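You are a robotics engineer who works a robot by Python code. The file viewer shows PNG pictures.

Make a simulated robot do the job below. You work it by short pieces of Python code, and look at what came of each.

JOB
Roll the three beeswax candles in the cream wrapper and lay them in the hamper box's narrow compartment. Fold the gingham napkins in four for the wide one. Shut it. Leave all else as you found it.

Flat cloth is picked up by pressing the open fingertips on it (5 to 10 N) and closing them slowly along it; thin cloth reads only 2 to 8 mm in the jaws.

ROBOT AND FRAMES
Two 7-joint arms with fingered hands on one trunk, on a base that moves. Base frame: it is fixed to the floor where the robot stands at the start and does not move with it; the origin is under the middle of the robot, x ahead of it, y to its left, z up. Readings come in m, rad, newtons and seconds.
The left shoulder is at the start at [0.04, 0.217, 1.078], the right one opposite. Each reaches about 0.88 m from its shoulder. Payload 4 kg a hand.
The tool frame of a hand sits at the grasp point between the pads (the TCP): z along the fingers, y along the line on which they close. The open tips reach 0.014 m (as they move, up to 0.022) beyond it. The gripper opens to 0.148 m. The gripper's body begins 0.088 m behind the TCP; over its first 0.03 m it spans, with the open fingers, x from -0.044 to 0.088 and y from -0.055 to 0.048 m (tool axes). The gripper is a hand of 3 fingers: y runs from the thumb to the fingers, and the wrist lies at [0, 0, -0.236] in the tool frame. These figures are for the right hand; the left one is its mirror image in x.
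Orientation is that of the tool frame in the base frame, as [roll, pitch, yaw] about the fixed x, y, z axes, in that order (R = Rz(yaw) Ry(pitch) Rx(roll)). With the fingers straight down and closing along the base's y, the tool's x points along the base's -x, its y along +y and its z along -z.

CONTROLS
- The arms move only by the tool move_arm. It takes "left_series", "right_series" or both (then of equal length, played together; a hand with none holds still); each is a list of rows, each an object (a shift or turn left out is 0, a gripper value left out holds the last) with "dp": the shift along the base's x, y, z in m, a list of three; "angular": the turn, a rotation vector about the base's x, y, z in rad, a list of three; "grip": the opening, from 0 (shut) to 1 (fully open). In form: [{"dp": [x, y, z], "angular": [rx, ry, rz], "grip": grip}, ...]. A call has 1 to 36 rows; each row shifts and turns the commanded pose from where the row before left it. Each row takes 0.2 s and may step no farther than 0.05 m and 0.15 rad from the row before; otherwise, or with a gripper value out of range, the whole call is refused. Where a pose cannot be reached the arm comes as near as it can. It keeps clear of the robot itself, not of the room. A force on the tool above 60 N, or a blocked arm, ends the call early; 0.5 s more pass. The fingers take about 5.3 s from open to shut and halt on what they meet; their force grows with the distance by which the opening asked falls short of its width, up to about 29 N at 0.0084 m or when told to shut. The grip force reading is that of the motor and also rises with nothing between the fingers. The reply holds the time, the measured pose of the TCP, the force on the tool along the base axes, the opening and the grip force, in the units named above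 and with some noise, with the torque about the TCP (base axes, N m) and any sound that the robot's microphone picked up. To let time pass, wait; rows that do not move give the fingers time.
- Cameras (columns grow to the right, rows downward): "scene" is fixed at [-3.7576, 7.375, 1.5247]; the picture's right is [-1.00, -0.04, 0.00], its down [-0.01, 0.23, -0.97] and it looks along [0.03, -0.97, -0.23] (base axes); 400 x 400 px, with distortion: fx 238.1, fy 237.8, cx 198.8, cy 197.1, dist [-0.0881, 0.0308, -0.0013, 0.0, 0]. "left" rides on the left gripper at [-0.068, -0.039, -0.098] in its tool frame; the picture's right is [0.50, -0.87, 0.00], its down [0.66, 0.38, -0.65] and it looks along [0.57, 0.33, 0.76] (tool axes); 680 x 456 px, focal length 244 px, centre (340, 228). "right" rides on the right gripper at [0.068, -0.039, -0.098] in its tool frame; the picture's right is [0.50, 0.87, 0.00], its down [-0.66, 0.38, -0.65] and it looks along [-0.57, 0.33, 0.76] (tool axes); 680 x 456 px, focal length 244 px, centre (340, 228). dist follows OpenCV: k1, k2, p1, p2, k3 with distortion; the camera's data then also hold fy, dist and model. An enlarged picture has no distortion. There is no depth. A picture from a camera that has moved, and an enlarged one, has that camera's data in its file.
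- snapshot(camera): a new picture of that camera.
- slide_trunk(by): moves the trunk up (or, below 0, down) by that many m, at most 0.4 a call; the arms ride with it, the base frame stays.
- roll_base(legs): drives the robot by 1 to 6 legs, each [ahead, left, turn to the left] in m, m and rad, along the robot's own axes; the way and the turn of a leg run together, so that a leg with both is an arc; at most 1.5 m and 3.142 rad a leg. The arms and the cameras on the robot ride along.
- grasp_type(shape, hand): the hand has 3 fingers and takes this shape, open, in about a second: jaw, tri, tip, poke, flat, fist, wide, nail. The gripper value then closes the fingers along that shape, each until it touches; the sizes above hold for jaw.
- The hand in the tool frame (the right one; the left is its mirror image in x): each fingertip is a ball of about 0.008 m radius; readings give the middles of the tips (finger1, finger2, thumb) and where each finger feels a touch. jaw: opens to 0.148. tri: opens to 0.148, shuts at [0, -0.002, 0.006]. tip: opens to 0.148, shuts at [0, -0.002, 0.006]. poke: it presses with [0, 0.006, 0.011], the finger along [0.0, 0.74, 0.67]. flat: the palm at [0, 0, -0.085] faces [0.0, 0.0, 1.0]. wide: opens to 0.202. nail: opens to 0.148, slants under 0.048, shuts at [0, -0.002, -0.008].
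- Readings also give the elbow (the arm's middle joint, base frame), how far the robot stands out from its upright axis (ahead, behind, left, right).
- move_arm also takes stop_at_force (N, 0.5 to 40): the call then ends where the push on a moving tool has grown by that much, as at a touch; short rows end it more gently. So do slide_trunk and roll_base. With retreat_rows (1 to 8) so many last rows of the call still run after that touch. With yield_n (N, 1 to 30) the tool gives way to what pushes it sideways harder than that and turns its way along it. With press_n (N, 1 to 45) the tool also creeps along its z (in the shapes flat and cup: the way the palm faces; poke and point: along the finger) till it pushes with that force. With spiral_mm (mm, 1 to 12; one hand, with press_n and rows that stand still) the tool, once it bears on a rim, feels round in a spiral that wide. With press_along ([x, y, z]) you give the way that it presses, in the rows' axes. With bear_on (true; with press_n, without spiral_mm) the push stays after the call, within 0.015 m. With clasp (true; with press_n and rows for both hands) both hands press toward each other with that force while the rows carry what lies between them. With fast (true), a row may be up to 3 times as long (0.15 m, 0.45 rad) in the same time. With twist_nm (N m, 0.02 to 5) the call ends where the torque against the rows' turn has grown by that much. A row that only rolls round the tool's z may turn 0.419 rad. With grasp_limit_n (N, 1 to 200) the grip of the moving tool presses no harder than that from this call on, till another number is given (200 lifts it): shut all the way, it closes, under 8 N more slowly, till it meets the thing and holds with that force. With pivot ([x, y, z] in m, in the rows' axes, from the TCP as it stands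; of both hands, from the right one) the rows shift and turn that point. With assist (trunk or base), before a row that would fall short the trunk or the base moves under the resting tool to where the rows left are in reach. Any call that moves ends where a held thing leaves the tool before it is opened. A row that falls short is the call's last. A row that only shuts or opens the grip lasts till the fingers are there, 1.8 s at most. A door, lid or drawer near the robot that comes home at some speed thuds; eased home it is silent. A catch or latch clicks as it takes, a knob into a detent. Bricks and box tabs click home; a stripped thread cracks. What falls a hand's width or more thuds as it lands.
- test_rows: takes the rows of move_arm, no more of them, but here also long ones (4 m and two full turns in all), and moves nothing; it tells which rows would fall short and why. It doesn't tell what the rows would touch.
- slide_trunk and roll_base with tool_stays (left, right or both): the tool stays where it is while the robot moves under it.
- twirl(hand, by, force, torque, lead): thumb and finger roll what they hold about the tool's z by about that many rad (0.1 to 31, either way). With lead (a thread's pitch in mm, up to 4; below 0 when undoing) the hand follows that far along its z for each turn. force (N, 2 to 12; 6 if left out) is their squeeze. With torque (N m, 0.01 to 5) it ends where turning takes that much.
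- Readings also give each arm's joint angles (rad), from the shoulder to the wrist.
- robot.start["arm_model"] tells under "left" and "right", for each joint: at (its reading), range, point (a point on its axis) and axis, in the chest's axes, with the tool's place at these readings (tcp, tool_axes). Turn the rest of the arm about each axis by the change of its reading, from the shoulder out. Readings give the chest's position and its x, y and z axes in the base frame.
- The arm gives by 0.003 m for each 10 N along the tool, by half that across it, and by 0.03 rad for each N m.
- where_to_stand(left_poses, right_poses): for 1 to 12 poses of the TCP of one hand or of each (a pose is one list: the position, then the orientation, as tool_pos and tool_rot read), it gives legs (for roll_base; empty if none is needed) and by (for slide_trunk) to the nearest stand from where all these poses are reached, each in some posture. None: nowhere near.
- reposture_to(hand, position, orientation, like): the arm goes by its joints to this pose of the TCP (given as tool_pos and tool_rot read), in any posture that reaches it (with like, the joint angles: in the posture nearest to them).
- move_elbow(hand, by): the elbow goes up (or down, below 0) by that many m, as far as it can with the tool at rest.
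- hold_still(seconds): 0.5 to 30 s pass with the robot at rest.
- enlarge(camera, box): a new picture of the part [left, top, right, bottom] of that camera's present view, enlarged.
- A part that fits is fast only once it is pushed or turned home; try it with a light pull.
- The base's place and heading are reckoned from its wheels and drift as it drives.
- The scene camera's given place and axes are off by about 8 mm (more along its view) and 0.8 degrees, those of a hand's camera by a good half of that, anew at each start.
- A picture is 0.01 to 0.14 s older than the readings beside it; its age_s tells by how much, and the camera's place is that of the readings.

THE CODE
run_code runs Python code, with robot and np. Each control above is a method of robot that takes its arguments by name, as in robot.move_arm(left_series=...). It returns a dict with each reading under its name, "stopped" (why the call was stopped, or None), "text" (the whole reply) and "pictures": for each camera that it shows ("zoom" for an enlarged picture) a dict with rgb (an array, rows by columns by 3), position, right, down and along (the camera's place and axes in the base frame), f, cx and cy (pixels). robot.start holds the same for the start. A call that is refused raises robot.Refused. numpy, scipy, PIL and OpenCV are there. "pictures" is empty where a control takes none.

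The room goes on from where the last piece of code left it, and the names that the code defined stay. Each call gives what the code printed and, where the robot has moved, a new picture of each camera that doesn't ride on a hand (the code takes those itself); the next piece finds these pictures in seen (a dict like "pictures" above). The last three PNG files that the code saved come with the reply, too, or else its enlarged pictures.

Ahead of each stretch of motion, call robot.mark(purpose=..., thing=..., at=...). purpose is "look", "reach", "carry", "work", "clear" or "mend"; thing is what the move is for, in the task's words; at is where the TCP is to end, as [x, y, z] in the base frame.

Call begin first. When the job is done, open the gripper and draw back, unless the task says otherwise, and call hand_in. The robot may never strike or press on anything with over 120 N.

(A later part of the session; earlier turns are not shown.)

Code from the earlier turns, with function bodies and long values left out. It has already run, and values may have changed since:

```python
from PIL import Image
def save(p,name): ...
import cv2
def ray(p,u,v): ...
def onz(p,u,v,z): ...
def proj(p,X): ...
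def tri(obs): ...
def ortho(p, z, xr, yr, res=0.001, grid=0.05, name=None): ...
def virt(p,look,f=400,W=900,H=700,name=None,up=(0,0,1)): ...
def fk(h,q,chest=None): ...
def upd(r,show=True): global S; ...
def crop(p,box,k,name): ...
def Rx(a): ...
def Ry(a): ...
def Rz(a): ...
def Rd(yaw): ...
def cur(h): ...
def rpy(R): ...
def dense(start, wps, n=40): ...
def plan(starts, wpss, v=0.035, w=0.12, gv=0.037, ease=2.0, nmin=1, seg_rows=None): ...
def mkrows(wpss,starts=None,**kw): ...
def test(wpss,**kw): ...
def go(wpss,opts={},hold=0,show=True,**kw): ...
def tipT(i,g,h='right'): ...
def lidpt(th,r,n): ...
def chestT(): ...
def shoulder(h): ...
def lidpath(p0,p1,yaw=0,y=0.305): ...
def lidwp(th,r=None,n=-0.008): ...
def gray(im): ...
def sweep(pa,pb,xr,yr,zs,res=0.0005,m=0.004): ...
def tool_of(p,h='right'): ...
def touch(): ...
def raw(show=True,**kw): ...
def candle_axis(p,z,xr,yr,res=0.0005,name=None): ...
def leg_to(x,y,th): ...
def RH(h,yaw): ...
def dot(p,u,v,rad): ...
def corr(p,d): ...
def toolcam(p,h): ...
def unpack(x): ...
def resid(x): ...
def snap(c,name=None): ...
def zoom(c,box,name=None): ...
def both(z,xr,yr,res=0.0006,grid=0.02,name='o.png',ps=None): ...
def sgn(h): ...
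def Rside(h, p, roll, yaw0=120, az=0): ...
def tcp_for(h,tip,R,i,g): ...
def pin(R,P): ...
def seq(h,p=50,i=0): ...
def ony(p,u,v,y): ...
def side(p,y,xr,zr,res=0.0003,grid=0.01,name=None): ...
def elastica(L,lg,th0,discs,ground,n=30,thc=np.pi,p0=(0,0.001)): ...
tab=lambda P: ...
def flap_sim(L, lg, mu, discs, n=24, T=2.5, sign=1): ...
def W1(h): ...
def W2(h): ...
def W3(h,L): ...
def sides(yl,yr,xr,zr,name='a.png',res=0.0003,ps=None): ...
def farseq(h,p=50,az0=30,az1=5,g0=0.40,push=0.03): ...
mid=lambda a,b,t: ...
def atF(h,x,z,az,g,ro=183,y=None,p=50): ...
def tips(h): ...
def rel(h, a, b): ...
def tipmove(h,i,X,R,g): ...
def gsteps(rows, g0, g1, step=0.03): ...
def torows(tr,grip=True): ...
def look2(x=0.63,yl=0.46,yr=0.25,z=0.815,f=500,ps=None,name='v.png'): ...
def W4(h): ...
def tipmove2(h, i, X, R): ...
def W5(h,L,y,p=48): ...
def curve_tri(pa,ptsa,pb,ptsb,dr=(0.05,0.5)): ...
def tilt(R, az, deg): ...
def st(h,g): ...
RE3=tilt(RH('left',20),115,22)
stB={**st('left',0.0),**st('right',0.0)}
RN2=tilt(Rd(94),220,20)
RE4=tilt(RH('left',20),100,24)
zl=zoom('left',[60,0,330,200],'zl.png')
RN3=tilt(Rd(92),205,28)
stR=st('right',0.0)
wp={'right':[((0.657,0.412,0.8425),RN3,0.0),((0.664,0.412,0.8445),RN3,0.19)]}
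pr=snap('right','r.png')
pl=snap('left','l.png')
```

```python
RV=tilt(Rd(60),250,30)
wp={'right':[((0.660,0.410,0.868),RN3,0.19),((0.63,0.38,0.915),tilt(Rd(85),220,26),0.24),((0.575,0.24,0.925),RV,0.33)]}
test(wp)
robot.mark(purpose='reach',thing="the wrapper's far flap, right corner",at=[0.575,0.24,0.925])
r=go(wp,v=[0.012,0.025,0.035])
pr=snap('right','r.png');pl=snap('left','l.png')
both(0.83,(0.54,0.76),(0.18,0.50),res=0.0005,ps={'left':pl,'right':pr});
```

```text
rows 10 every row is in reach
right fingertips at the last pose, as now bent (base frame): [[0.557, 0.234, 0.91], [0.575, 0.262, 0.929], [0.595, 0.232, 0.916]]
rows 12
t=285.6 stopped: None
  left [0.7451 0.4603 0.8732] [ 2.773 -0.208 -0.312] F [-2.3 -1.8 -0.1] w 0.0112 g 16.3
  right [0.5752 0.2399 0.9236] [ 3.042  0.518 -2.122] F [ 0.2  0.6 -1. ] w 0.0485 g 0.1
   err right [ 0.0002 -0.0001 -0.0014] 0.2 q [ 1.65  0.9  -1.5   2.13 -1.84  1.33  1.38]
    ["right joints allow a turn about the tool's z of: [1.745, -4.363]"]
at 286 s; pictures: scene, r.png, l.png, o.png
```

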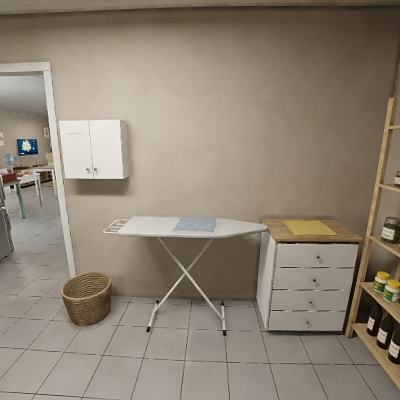

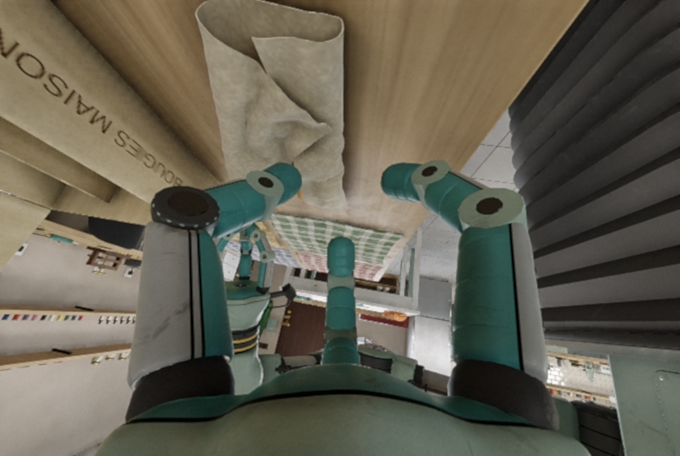

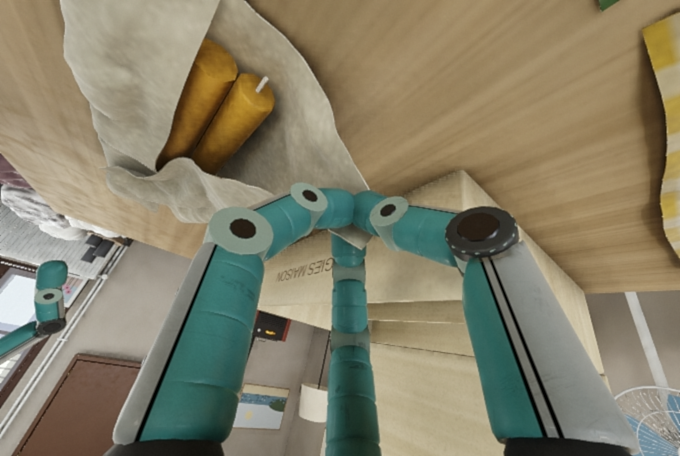

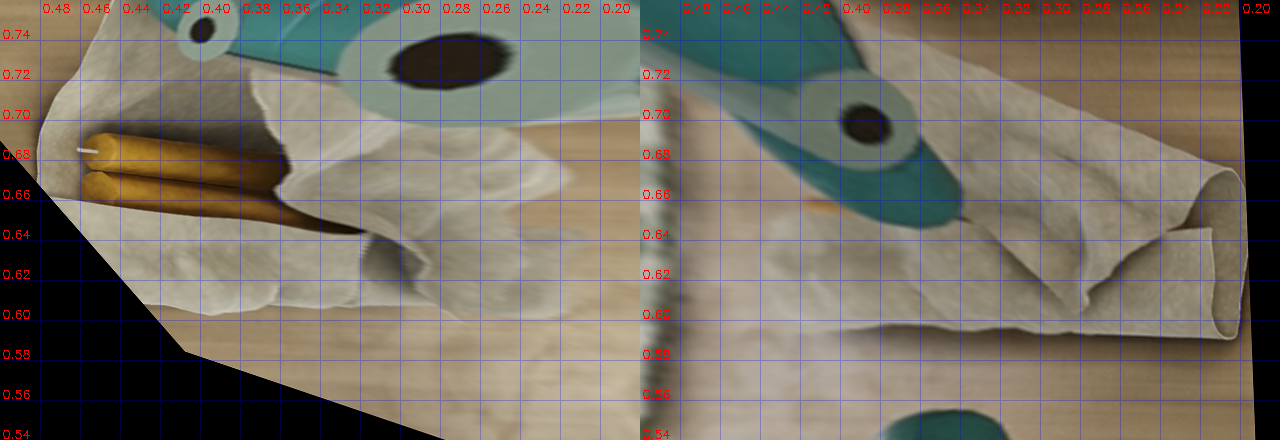

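```python
zr=zoom('right',[170,0,400,220],'zr.png'); zl=zoom('left',[50,0,350,240],'zl.png')
both(0.814,(0.56,0.74),(0.18,0.50),res=0.0005,ps={'left':zl,'right':zr});
```

```text
at 286 s; pictures: zr.png, zl.png, o.png
```

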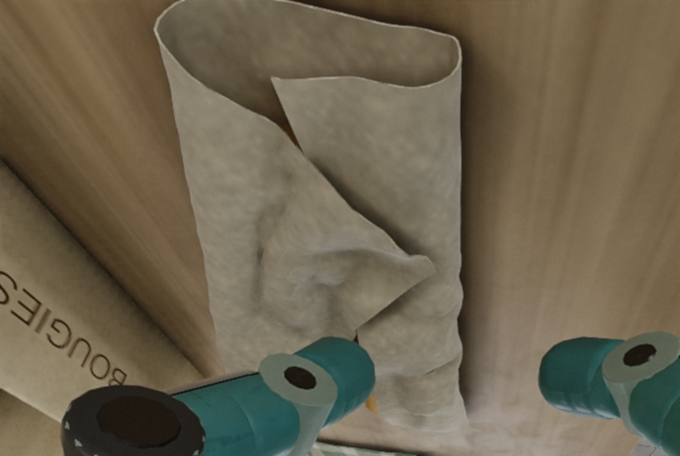

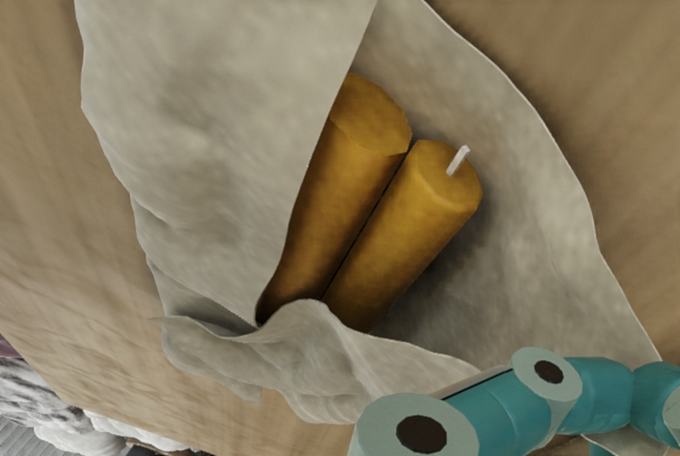

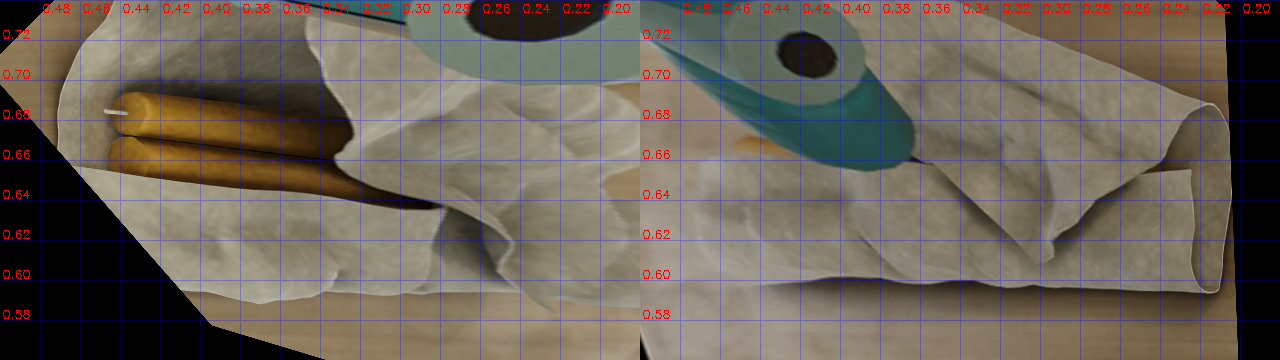

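```python
print('corner',tri([(zr,434,266),(zl,150,318)]))
print('inner right corner',onz(zr,272,77,0.827))
RE5=tilt(RH('left',14),115,18)
wp={'left':[((0.715,0.452,0.893),tilt(RH('left',18),105,22),0.0),((0.68,0.447,0.897),tilt(RH('left',16),110,20),0.0),((0.648,0.445,0.888),RE5,0.0)]}
robot.mark(purpose='work',thing="the wrapper's far flap, over the candles",at=[0.648,0.445,0.888])
r=go(wp,v=0.013,starts=st('left',0.0))
pr=snap('right','r.png');pl=snap('left','l.png');zr=zoom('right',[170,0,400,220],'zr.png')
```

```text
corner (array([0.6031, 0.2786, 0.8327]), [array([0.5, 0.1]), array([0.5, 0.2])])
inner right corner [0.6473 0.2164 0.827 ]
rows 11
t=288.1 stopped: None
  left [0.6476 0.4445 0.888 ] [ 2.894 -0.19  -0.222] F [-1.3 -1.5  0.3] w 0.0112 g 16.0
  right [0.5753 0.2399 0.9234] [ 3.042  0.518 -2.122] F [ 0.2  0.4 -1.1] w 0.0485 g 0.1
   err left [-0.0004 -0.0005  0.    ] 0.35 q [ 1.56  0.58 -1.44  1.77 -2.07  1.66  2.02]
    ["left joints allow a turn about the tool's z of: [5.061, -1.396]"]
at 288 s; pictures: scene, r.png, l.png, zr.png
```

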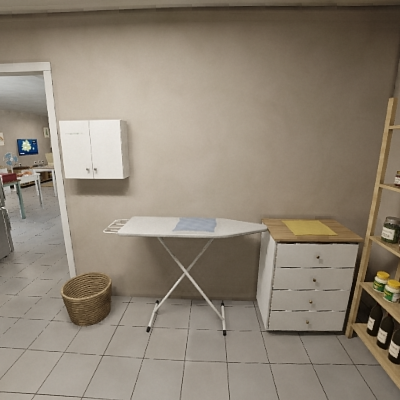

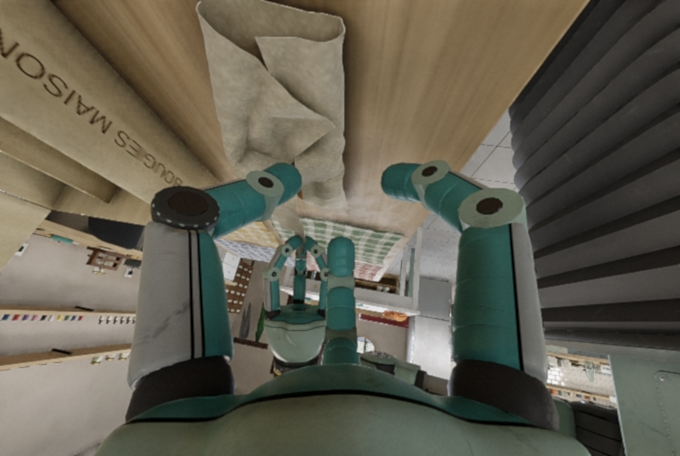

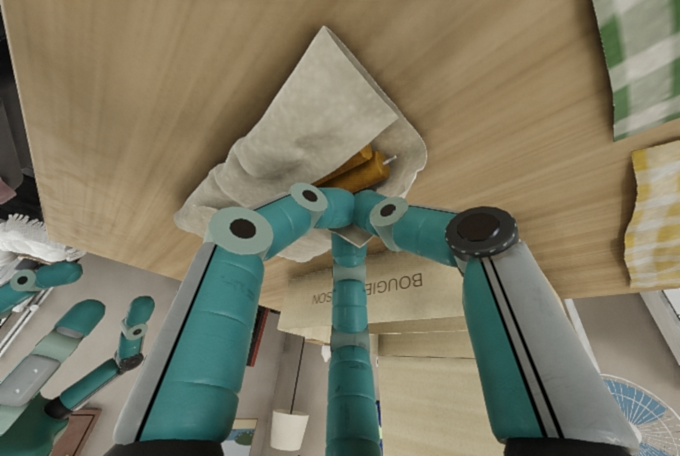

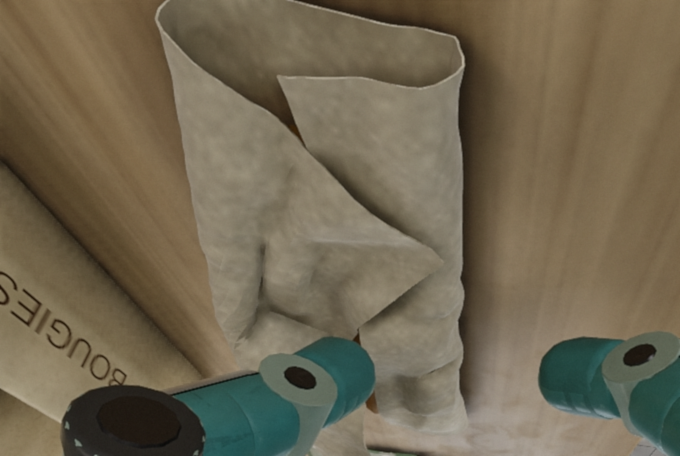

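```python
print('wick',onz(pl,395,157,0.812),'inner corner',onz(pl,397,117,0.829),'near loop',onz(pl,324,26,0.812))
RE6=tilt(RH('left',12),125,20)
wp={'left':[((0.628,0.446,0.882),tilt(RH('left',13),120,19),0.0),((0.606,0.447,0.872),RE6,0.0)]}
r=go(wp,v=0.009,starts=st('left',0.0))
pr=snap('right','r.png');pl=snap('left','l.png');zr=zoom('right',[170,0,400,260],'zr.png')
```

```text
wick [0.6831 0.4453 0.812 ] inner corner [0.6493 0.4702 0.829 ] near loop [0.5975 0.4649 0.812 ]
rows 7
t=290.0 stopped: None
  left [0.6056 0.4474 0.8724] [ 2.901 -0.251 -0.18 ] F [-1.7 -1.1 -0.4] w 0.0108 g 16.3
  right [0.5753 0.24   0.9235] [ 3.042  0.518 -2.122] F [ 0.3  0.1 -0.8] w 0.0485 g 0.0
   err left [-0.0004  0.0004  0.0004] 0.19 q [ 1.54  0.65 -1.46  2.02 -2.18  1.61  2.26]
    ["left joints allow a turn about the tool's z of: [5.411, -1.222]"]
at 290 s; pictures: scene, r.png, l.png, zr.png
```

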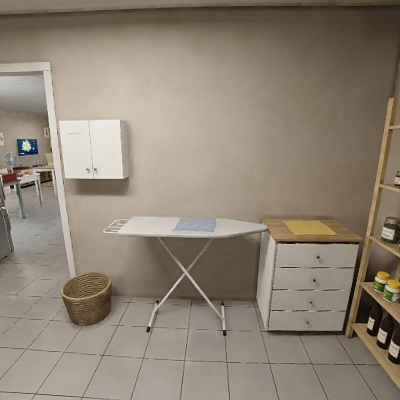

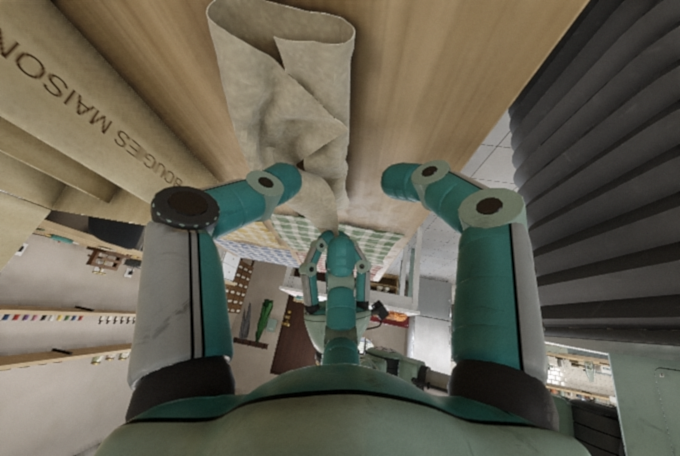

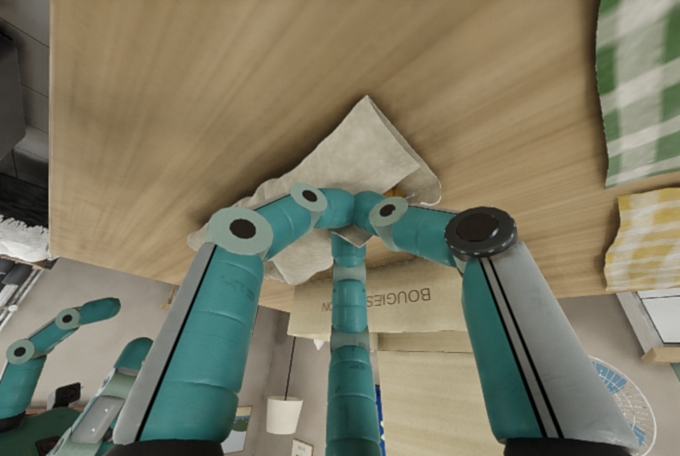

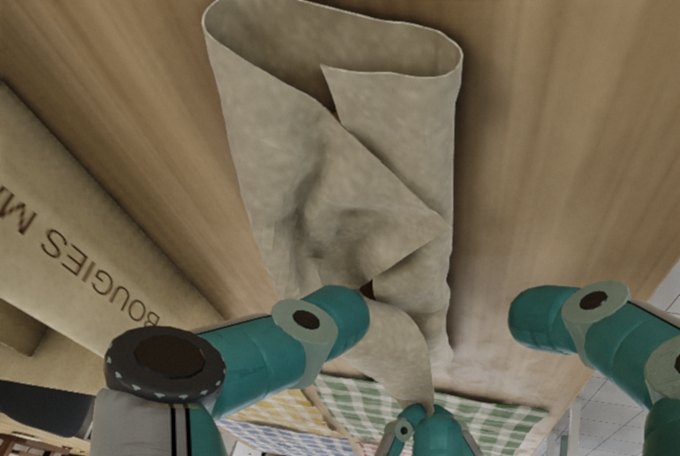

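```python
zl=zoom('left',[170,80,460,290],'zl.png')
print('inner R',onz(zr,320,66,0.827),'near loop R',onz(zr,463,55,0.815),'far loop R',onz(zr,203,25,0.82),'corner',onz(zr,448,228,0.832))
print('inner L',onz(pl,421,164,0.829),'near loop L',onz(pl,367,95,0.812),'far loop L',onz(pl,441,195,0.815))
both(0.83,(0.56,0.72),(0.18,0.50),res=0.0005,ps={'left':zl,'right':zr});
```

```text
inner R [0.6336 0.2159 0.827 ] near loop R [0.5864 0.2169 0.815 ] far loop R [0.6757 0.2097 0.82  ] corner [0.5902 0.2792 0.832 ]
inner L [0.6338 0.473  0.829 ] near loop L [0.5903 0.4677 0.812 ] far loop L [0.6847 0.4636 0.815 ]
at 290 s; pictures: zl.png, o.png
```

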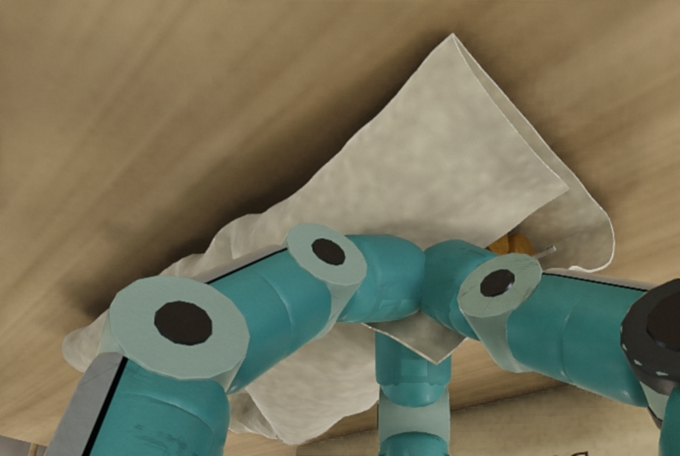

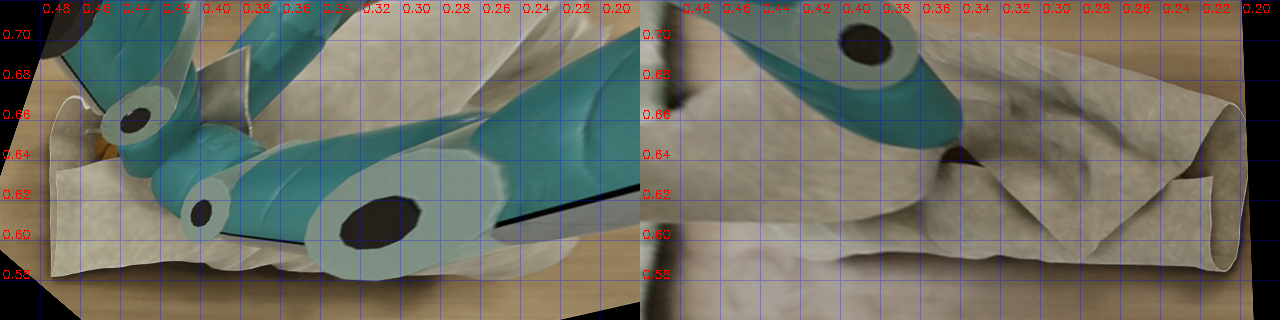

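```python
zrA=zr
RS=Rside('right',50,0)
def attip(h,i,X,R,g): return (np.array(X)-R@tipT(i,g,h),R,g)
w1=attip('right',0,(0.648,0.178,0.832),RS,0.35)
print([np.round(w1[0]+RS@tipT(i,0.35,'right'),4) for i in range(3)])
wp={'right':[((0.62,0.195,0.905),Rside('right',40,0,yaw0=92),0.35),w1]}
test(wp)
robot.mark(purpose='reach',thing="the wrapper's far flap, right corner",at=list(w1[0]))
r=go(wp,v=0.025)
pr=snap('right','r.png');print(tips('right'))
v=virt(pr,(0.635,0.24,0.825),f=500,W=900,H=650,name='v.png')
```

```text
[array([0.648, 0.178, 0.832]), array([0.6186, 0.2107, 0.871 ]), array([0.6774, 0.2107, 0.871 ])]
rows 12 every row is in reach
right fingertips at the last pose, as now bent (base frame): [[0.647, 0.179, 0.833], [0.62, 0.21, 0.87], [0.676, 0.21, 0.871]]
rows 12
t=293.0 stopped: None
  left [0.6057 0.4469 0.8722] [ 2.903 -0.251 -0.182] F [-2.1 -1.5 -0.1] w 0.0108 g 15.6
  right [0.6478 0.1954 0.8617] [-2.611  0.721 -0.847] F [ 0.2 -0.7 -0.8] w 0.0507 g 0.0
   err right [-0.0002  0.0002 -0.0001] 0.43 q [ 1.33  0.91 -1.39  1.56 -1.32  1.29 -0.45]
    ["right joints allow a turn about the tool's z of: [4.014, -2.443]"]
[[0.6474 0.1775 0.832 ]
 [0.6183 0.2105 0.8695]
 [0.6773 0.2106 0.8712]]
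at 293 s; pictures: scene, r.png, v.png
```

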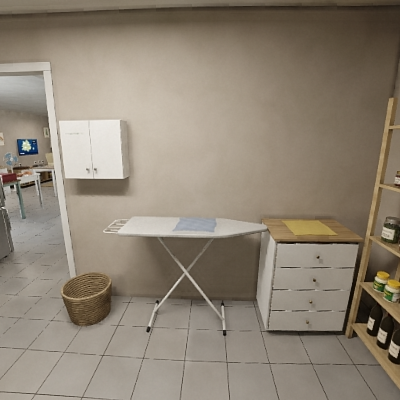

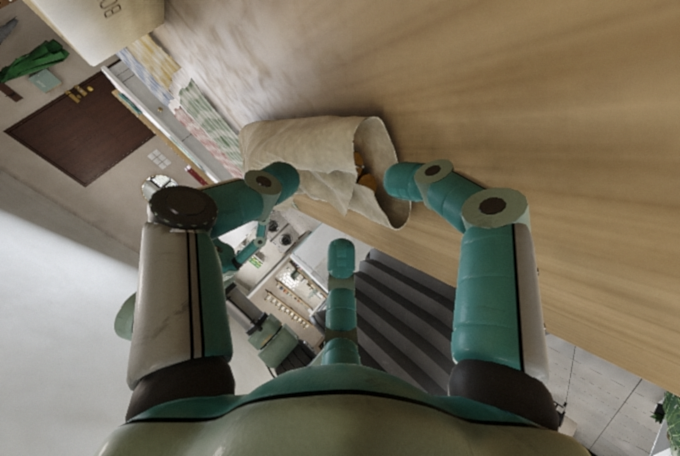

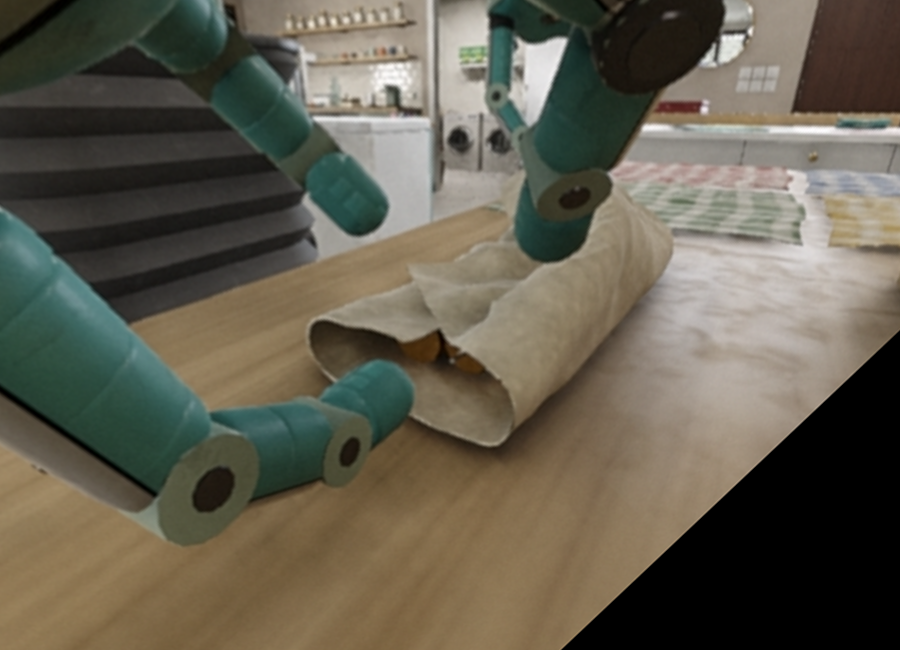

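```python
zr=zoom('right',[270,105,430,240],'zr.png')
print(np.round(pr['position'],3))
```

```text
[0.716 0.093 0.898]
at 293 s; pictures: zr.png
```

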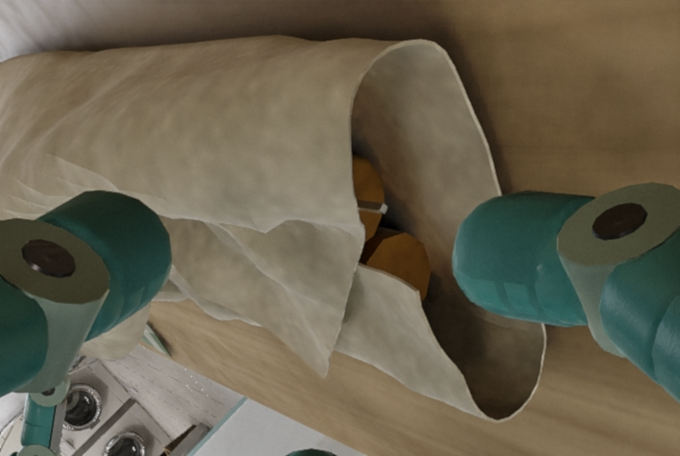

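```python
eN=[(400,43),(372,60),(353,100),(351,150),(355,200),(364,232),(357,270),(343,320),(326,376)]
eA=[(222,0),(203,22),(212,45),(250,70),(290,87),(318,100),(340,122),(390,172),(425,205),(448,228)]
print(curve_tri(zr,eN,zrA,eA,dr=(0.08,0.3)))
print('corner',tri([(zr,326,376),(zrA,448,228)]),'inner corner',tri([(zr,418,292),(zrA,320,66)]))
print('bottom edge',[np.round(onz(zr,u,v,0.803),4) for u,v in ((440,45),(475,115),(498,190),(545,330))])
```

```text
[[0.6725 0.208  0.8116 0.2142]
 [0.6737 0.208  0.818  0.3464]
 [0.6582 0.2405 0.8038 0.0157]
 [0.6437 0.2556 0.801  0.0044]
 [0.6481 0.2275 0.8227 0.0364]
 [0.6588 0.1965 0.8416 0.3091]
 [0.6413 0.2195 0.8344 0.0161]
 [0.6451 0.2049 0.849  0.0004]
 [0.5977 0.2663 0.8348 0.0144]]
corner (array([0.5898, 0.279 , 0.831 ]), [array([-3.4,  0.3]), array([ 1.2, -2. ])]) inner corner (array([0.632 , 0.2138, 0.8293]), [array([-3.5,  0.1]), array([ 0.8, -2.4])])
bottom edge [array([0.6667, 0.2097, 0.803 ]), array([0.6525, 0.2088, 0.803 ]), array([0.6356, 0.2117, 0.803 ]), array([0.5959, 0.217 , 0.803 ])]
at 293 s; pictures: none, as the robot has not moved
```

```python
im=np.ascontiguousarray(np.asarray(zr['rgb']).astype(np.uint8).copy())
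for z,col in ((0.825,(255,0,0)),(0.835,(0,255,0)),(0.845,(0,0,255))):
    pts=[onz(zrA,u,v,z) for u,v in eA[1:]]
    print(z,np.round(np.array(pts)[:,:2],3).tolist())
    uv=proj(zr,np.array(pts))[0]
    for k,(u,v) in enumerate(uv): cv2.circle(im,(int(u),int(v)),3,col,-1); cv2.putText(im,str(k),(int(u)+3,int(v)),0,0.4,col,1)
Image.fromarray(im).save('a.png')
```

```text
0.825 [[0.671, 0.206], [0.672, 0.213], [0.662, 0.22], [0.649, 0.225], [0.639, 0.229], [0.633, 0.237], [0.616, 0.258], [0.602, 0.274], [0.592, 0.287]]
0.835 [[0.664, 0.201], [0.665, 0.207], [0.655, 0.214], [0.643, 0.218], [0.634, 0.222], [0.628, 0.229], [0.612, 0.249], [0.599, 0.264], [0.59, 0.276]]
0.845 [[0.657, 0.195], [0.658, 0.201], [0.648, 0.207], [0.637, 0.211], [0.629, 0.215], [0.623, 0.222], [0.609, 0.24], [0.597, 0.254], [0.588, 0.265]]
at 293 s; pictures: a.png
```

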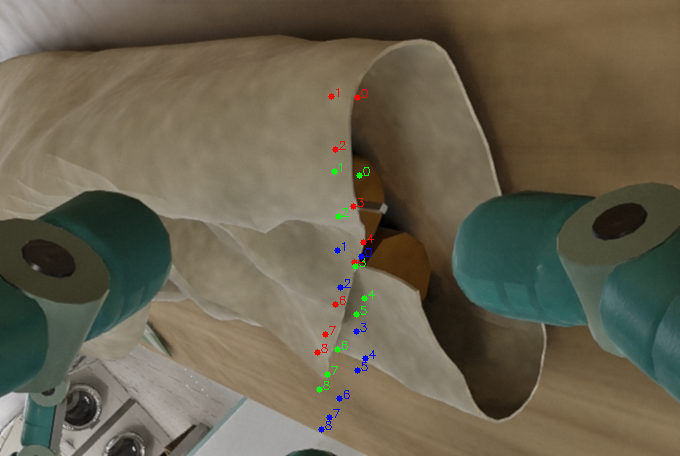

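```python
R40=Rside('right',40,0)
wp={'right':[attip('right',0,(0.654,0.192,0.8155),R40,0.42),attip('right',0,(0.653,0.233,0.8145),R40,0.42),
             attip('right',0,(0.650,0.236,0.828),Rside('right',43,0),0.42),attip('right',0,(0.640,0.236,0.843),Rside('right',48,0),0.38)]}
r=go(wp,v=[0.014,0.011,0.009,0.009])
pr=snap('right','r.png');print(tips('right'))
v=virt(pr,(0.625,0.25,0.835),f=500,W=900,H=650,name='v.png');pl=snap('left','l.png')
```

```text
rows 12
t=295.9 stopped: None
  left [0.6058 0.4472 0.8721] [ 2.901 -0.251 -0.181] F [-2.  -1.4 -0.3] w 0.0108 g 15.8
  right [0.64   0.256  0.8739] [-2.635  0.7   -0.862] F [ 0.4 -0.1 -0.8] w 0.0566 g 0.0
   err right [-0.      0.0003  0.    ] 0.17 q [ 1.36  0.83 -1.39  1.67 -1.41  1.2  -0.2 ]
    ["right joints allow a turn about the tool's z of: [3.316, -2.793]"]
[[0.6402 0.2359 0.8445]
 [0.6106 0.2718 0.8834]
 [0.6707 0.2723 0.883 ]]
at 296 s; pictures: scene, r.png, v.png, l.png
```

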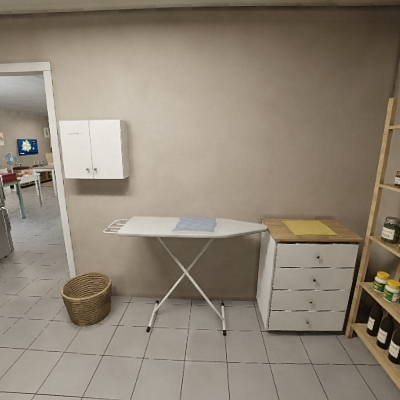

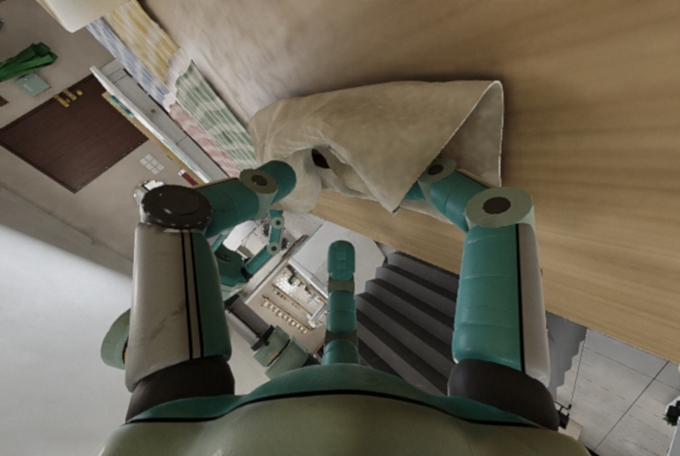

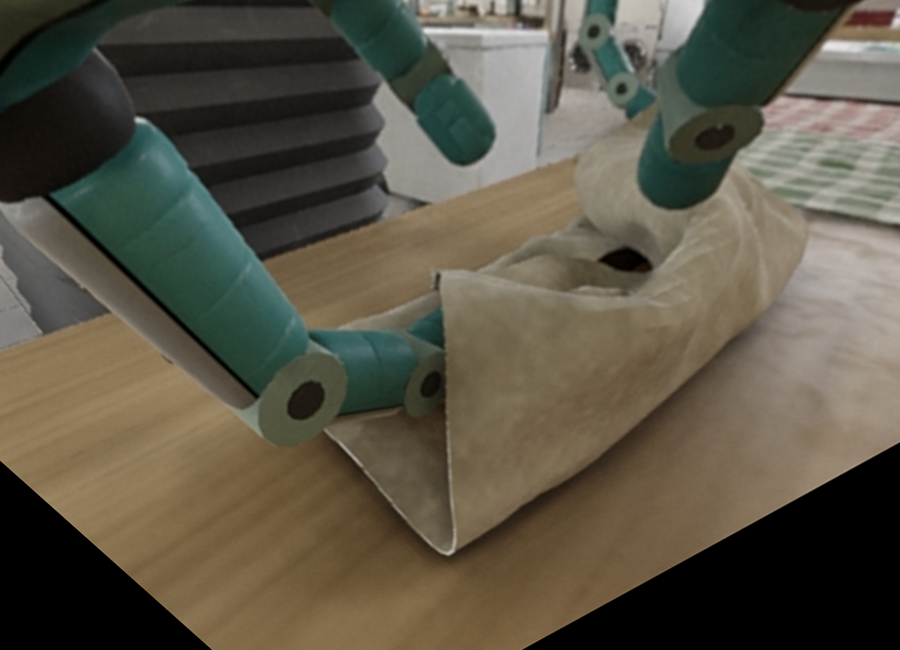

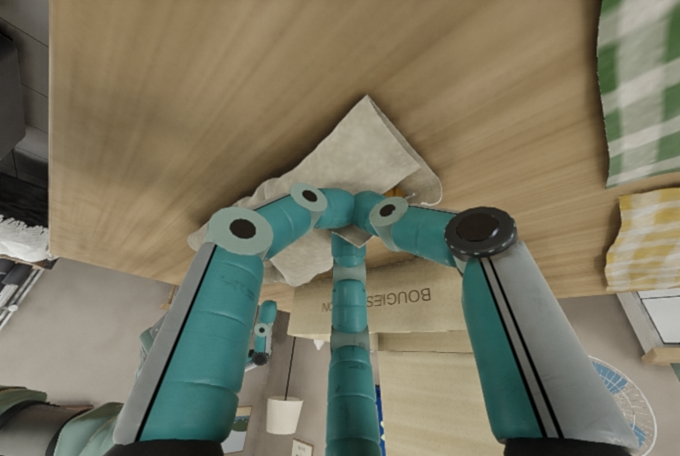

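```python
wp={'right':[attip('right',0,(0.626,0.240,0.847),Rside('right',48,0),0.33),attip('right',0,(0.610,0.243,0.848),Rside('right',48,0,az=10),0.27)]}
r=go(wp,v=0.007)
pr=snap('right','r.png');print(tips('right'))
v=virt(pr,(0.61,0.25,0.84),f=500,W=900,H=650,name='v.png');zl=zoom('left',[150,150,350,300],'zl.png')
```

```text
rows 7
t=298.0 stopped: None
  left [0.6057 0.447  0.8722] [ 2.902 -0.251 -0.181] F [-2.  -1.5 -0.2] w 0.0108 g 16.5
  right [0.6073 0.2572 0.8727] [-2.637  0.703 -0.681] F [ 0.2 -1.3 -0.7] w 0.0395 g 0.0
   err right [-0.0002  0.0002 -0.0001] 0.37 q [ 1.36  0.82 -1.4   1.67 -1.37  1.33 -0.4 ]
    ["right joints allow a turn about the tool's z of: [3.491, -2.618]"]
[[0.6104 0.2432 0.8497]
 [0.5846 0.2659 0.879 ]
 [0.6279 0.2734 0.8791]]
at 298 s; pictures: scene, r.png, v.png, zl.png
```

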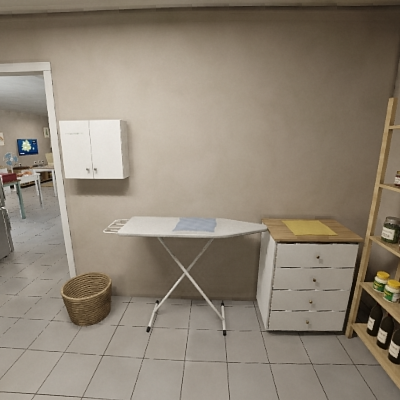

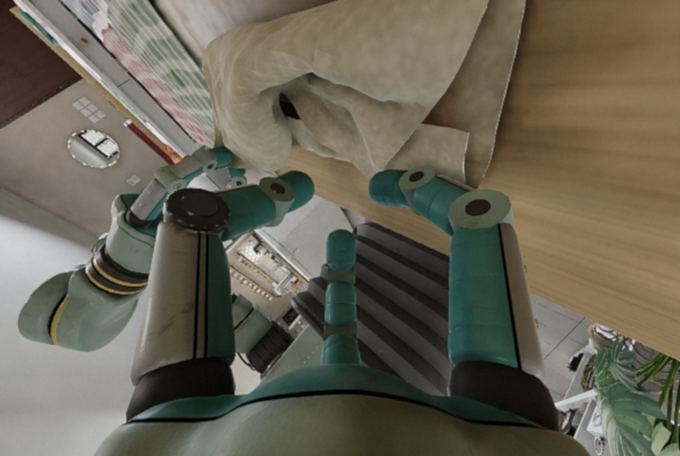

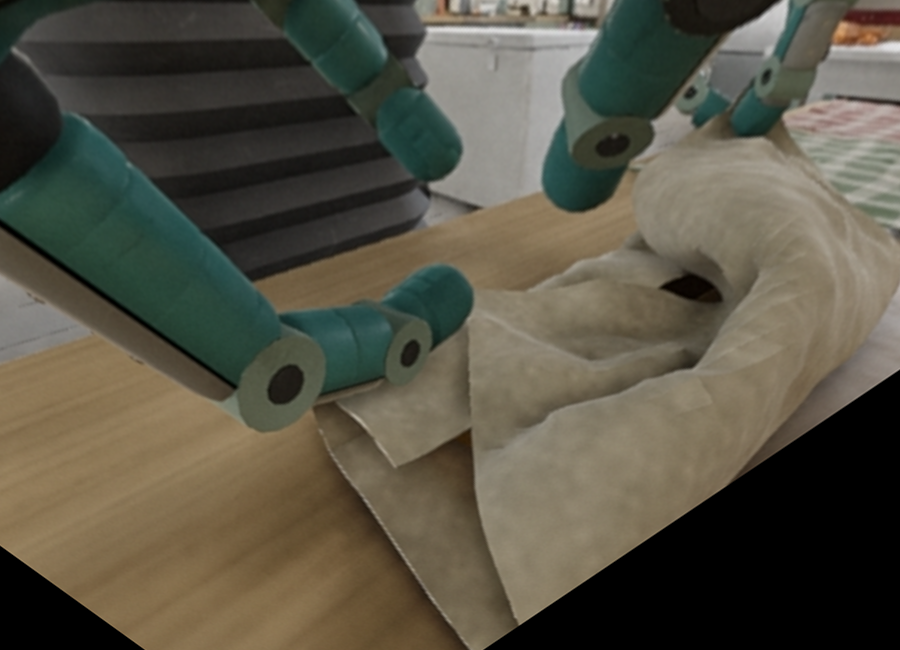

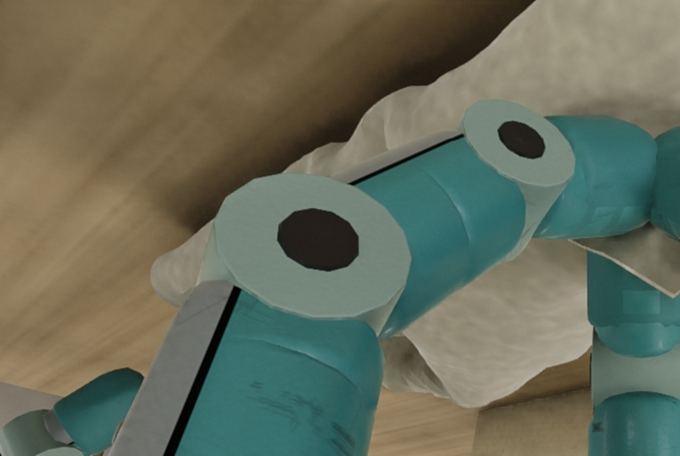

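```python
zr=zoom('right',[200,0,540,230],'zr.png')
print(np.round(zr['position'],3))
for z in (0.83,0.84,0.85): print(z,[np.round(onz(zr,u,v,z)[:2],3) for u,v in ((345,338),(400,300),(445,240),(490,180),(560,40))])
```

```text
[0.693 0.17  0.912]
0.83 [array([0.597, 0.276]), array([0.617, 0.249]), array([0.635, 0.232]), array([0.648, 0.221]), array([0.666, 0.209])]
0.84 [array([0.609, 0.263]), array([0.626, 0.239]), array([0.642, 0.225]), array([0.653, 0.215]), array([0.67 , 0.204])]
0.85 [array([0.621, 0.25 ]), array([0.635, 0.23 ]), array([0.649, 0.217]), array([0.659, 0.209]), array([0.673, 0.2  ])]
at 298 s; pictures: zr.png
```

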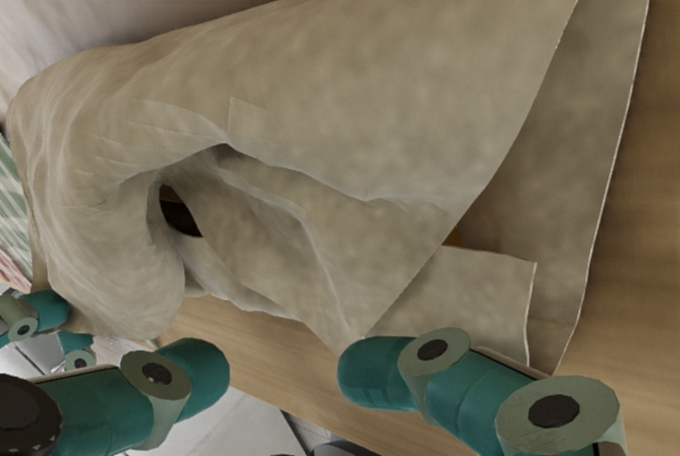

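```python
robot.mark(purpose='mend',thing="the wrapper's far flap, right edge",at=[0.642,0.24,0.85])
R46=Rside('right',46,0)
wp={'right':[attip('right',0,(0.635,0.20,0.848),Rside('right',44,0,az=4),0.36),attip('right',0,(0.653,0.193,0.818),R40,0.42),attip('right',0,(0.652,0.234,0.8145),R40,0.42),
             attip('right',0,(0.649,0.237,0.828),Rside('right',43,0),0.40),attip('right',0,(0.642,0.238,0.840),R46,0.30)]}
r=go(wp,v=[0.02,0.016,0.011,0.009,0.009],show=False)
pr=snap('right','r0.png');print(tips('right'))
```

```text
[[0.6428 0.2393 0.845 ]
 [0.6203 0.2659 0.8721]
 [0.6648 0.2672 0.872 ]]
at 301 s; pictures: scene, r0.png
```

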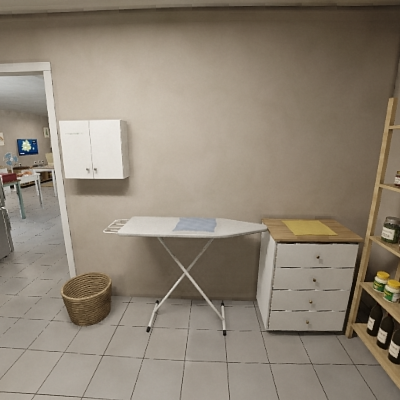

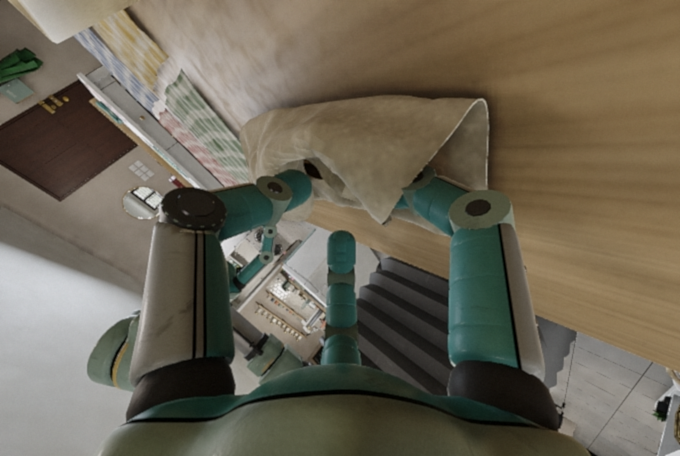

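```python
wp={'right':[attip('right',0,(0.642,0.243,0.845),R46,0.0)]}
r=go(wp,gv=0.04,opts=dict(grasp_limit_n=16),hold=2,ease=0.5)
pr=snap('right','r.png');print(tips('right'))
v=virt(pr,(0.62,0.27,0.84),f=500,W=900,H=650,name='v.png')
```

```text
rows 10
t=304.1 stopped: None
  left [0.6057 0.4471 0.8722] [ 2.903 -0.251 -0.182] F [-2.  -1.3 -0.2] w 0.0108 g 16.1
  right [0.6425 0.2445 0.855 ] [-2.66   0.674 -0.873] F [ 0.1 -0.4  0.2] w 0.0 g 16.0
   err right [0.0005 0.0003 0.0001] 0.22 q [ 1.33  0.83 -1.39  1.64 -1.45  1.22 -0.24]
    ["right joints allow a turn about the tool's z of: [3.316, -2.618]"]
[[0.6426 0.2445 0.8436]
 [0.6374 0.2524 0.8533]
 [0.648  0.251  0.8532]]
at 304 s; pictures: scene, r.png, v.png
```

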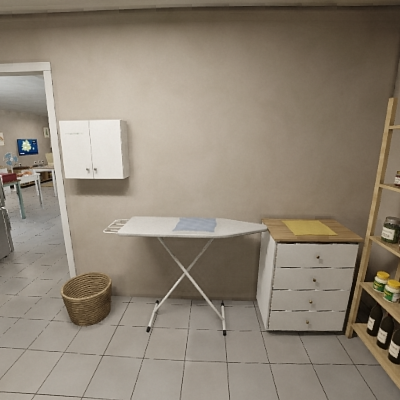

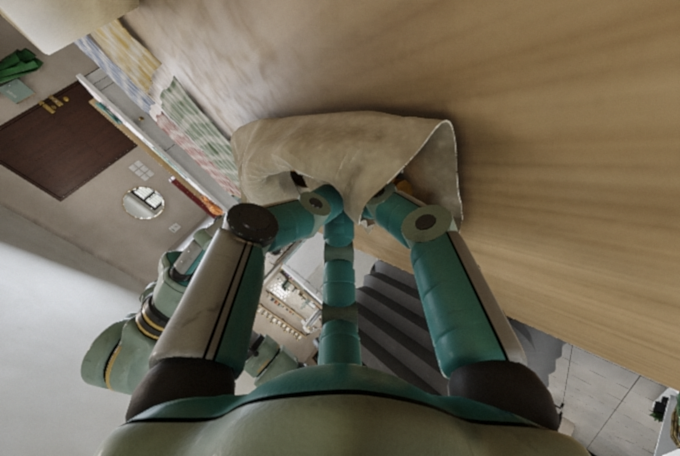

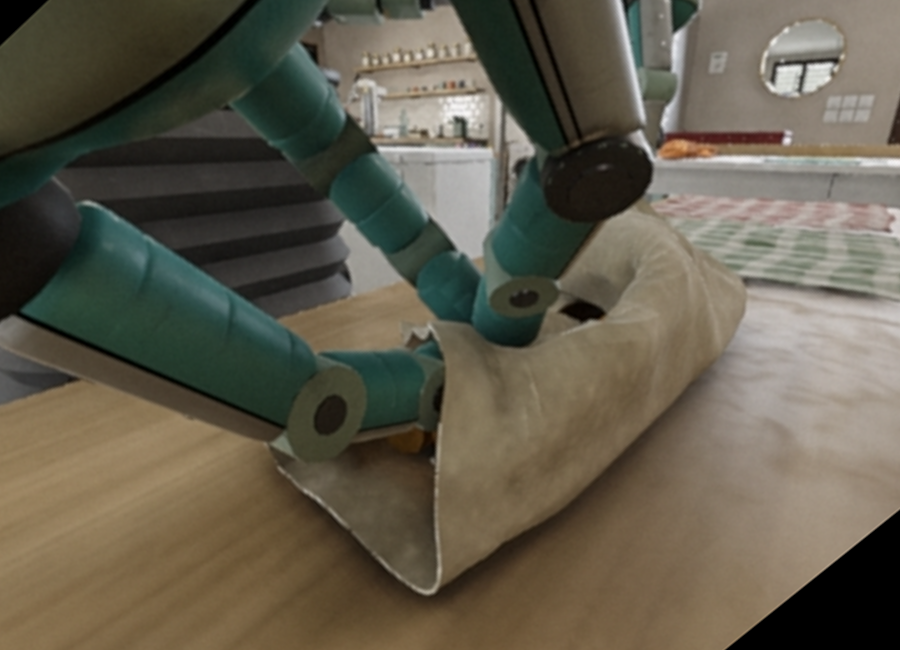

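```python
def atpin(X,R,g=0.0): return (np.array(X)-R@np.array([0,0,0.006]),R,g)
stB={**st('left',0.0),**st('right',0.0)}
RS2=Ry(12)@Rside('right',50,0,az=25)
wp={'right':[atpin((0.642,0.238,0.860),Ry(6)@Rside('right',48,0,az=12)),atpin((0.640,0.226,0.866),RS2)],
    'left':[((0.612,0.452,0.877),RE6,0.0),((0.618,0.458,0.882),tilt(RH('left',22),120,20),0.0)]}
test(wp,starts=stB,v=0.008)
robot.mark(purpose='work',thing="the wrapper's far flap, stretched",at=[0.64,0.222,0.87])
r=go(wp,v=0.007,w=0.08,starts=stB)
pr=snap('right','r.png');pl=snap('left','l.png')
v=virt(pr,(0.62,0.29,0.84),f=450,W=900,H=650,name='v.png')
```

```text
rows 7 every row is in reach
left fingertips at the last pose, as now bent (base frame): [[0.612, 0.459, 0.878], [0.624, 0.452, 0.882], [0.622, 0.465, 0.877]]
right fingertips at the last pose, as now bent (base frame): [[0.639, 0.222, 0.858], [0.634, 0.227, 0.869], [0.644, 0.231, 0.867]]
rows 9
t=306.9 stopped: None
  left [0.6182 0.4582 0.8818] [ 2.918 -0.276 -0.351] F [-2.1 -2.  -0.4] w 0.0108 g 15.9
  right [0.6425 0.2229 0.8691] [-2.745  0.909 -0.508] F [-0.1 -0.1 -1.1] w 0.0 g 15.7
   err right [-0.0002  0.0011 -0.0003] 0.39 q [ 1.44  0.58 -1.55  1.   -1.35  2.   -1.12]
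   err left [ 0.0002  0.0002 -0.0002] 0.27 q [ 1.56  0.68 -1.46  1.96 -2.1   1.58  2.01]
    ["left joints allow a turn about the tool's z of: [5.061, -1.571]", "right joints allow a turn about the tool's z of: [4.363, -1.745]"]
at 307 s; pictures: scene, r.png, l.png, v.png
```

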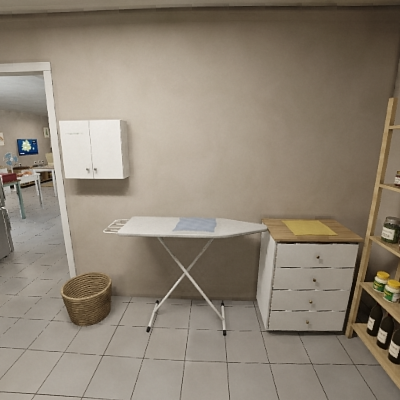

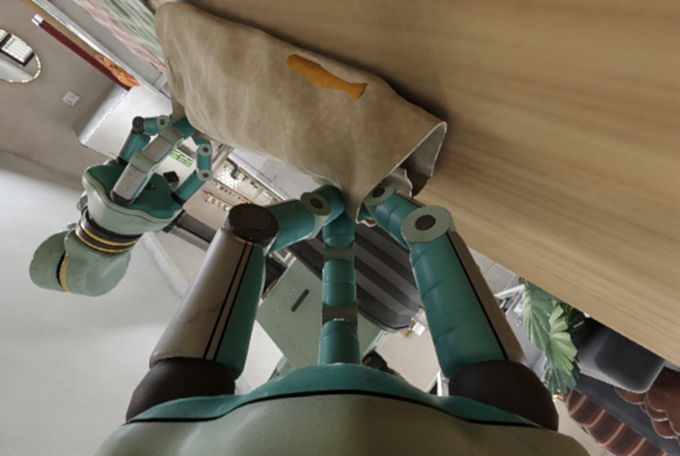

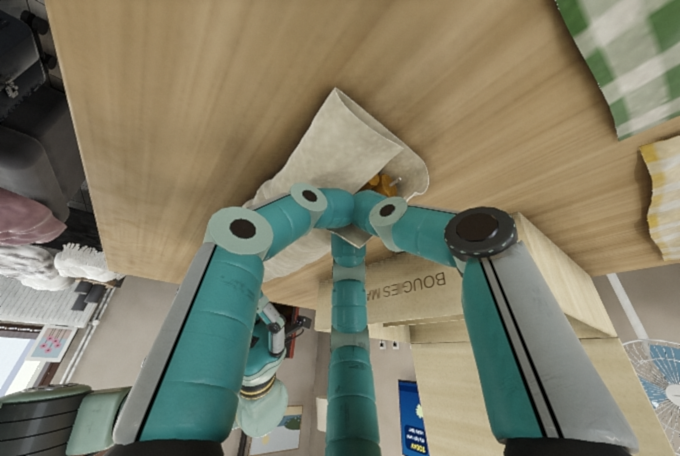

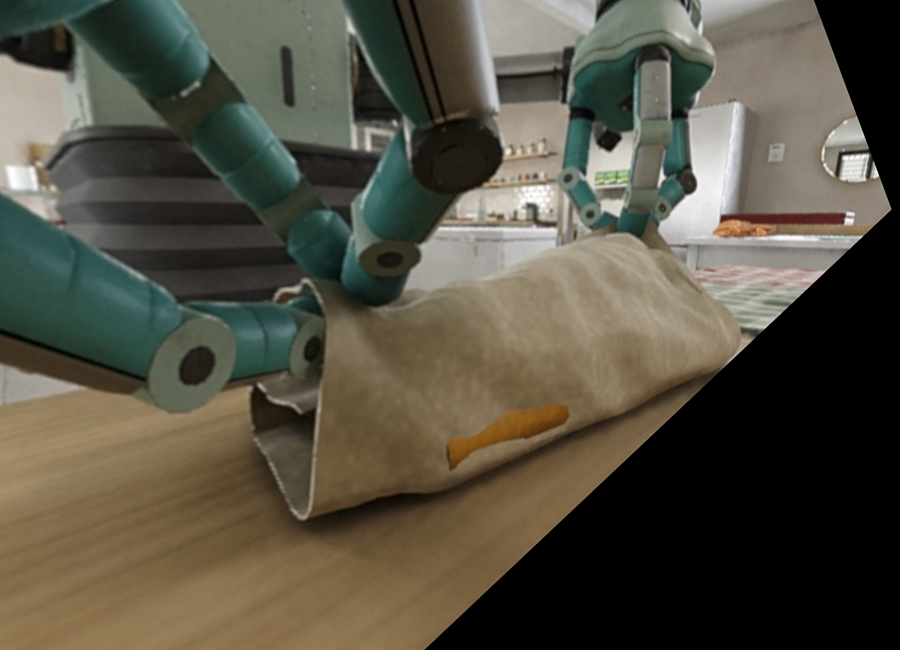

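```python
print('inner L',onz(pl,402,148,0.829),'near loop L',onz(pl,336,87,0.812),'far loop L',onz(pl,429,182,0.815),'wick',onz(pl,398,180,0.812))
zl=zoom('left',[220,70,460,290],'zl.png');zr=zoom('right',[270,30,470,230],'zr.png')
```

```text
inner L [0.642  0.4739 0.829 ] near loop L [0.5961 0.4695 0.812 ] far loop L [0.6941 0.4571 0.815 ] wick [0.6775 0.4411 0.812 ]
at 311 s; pictures: zl.png, zr.png
```

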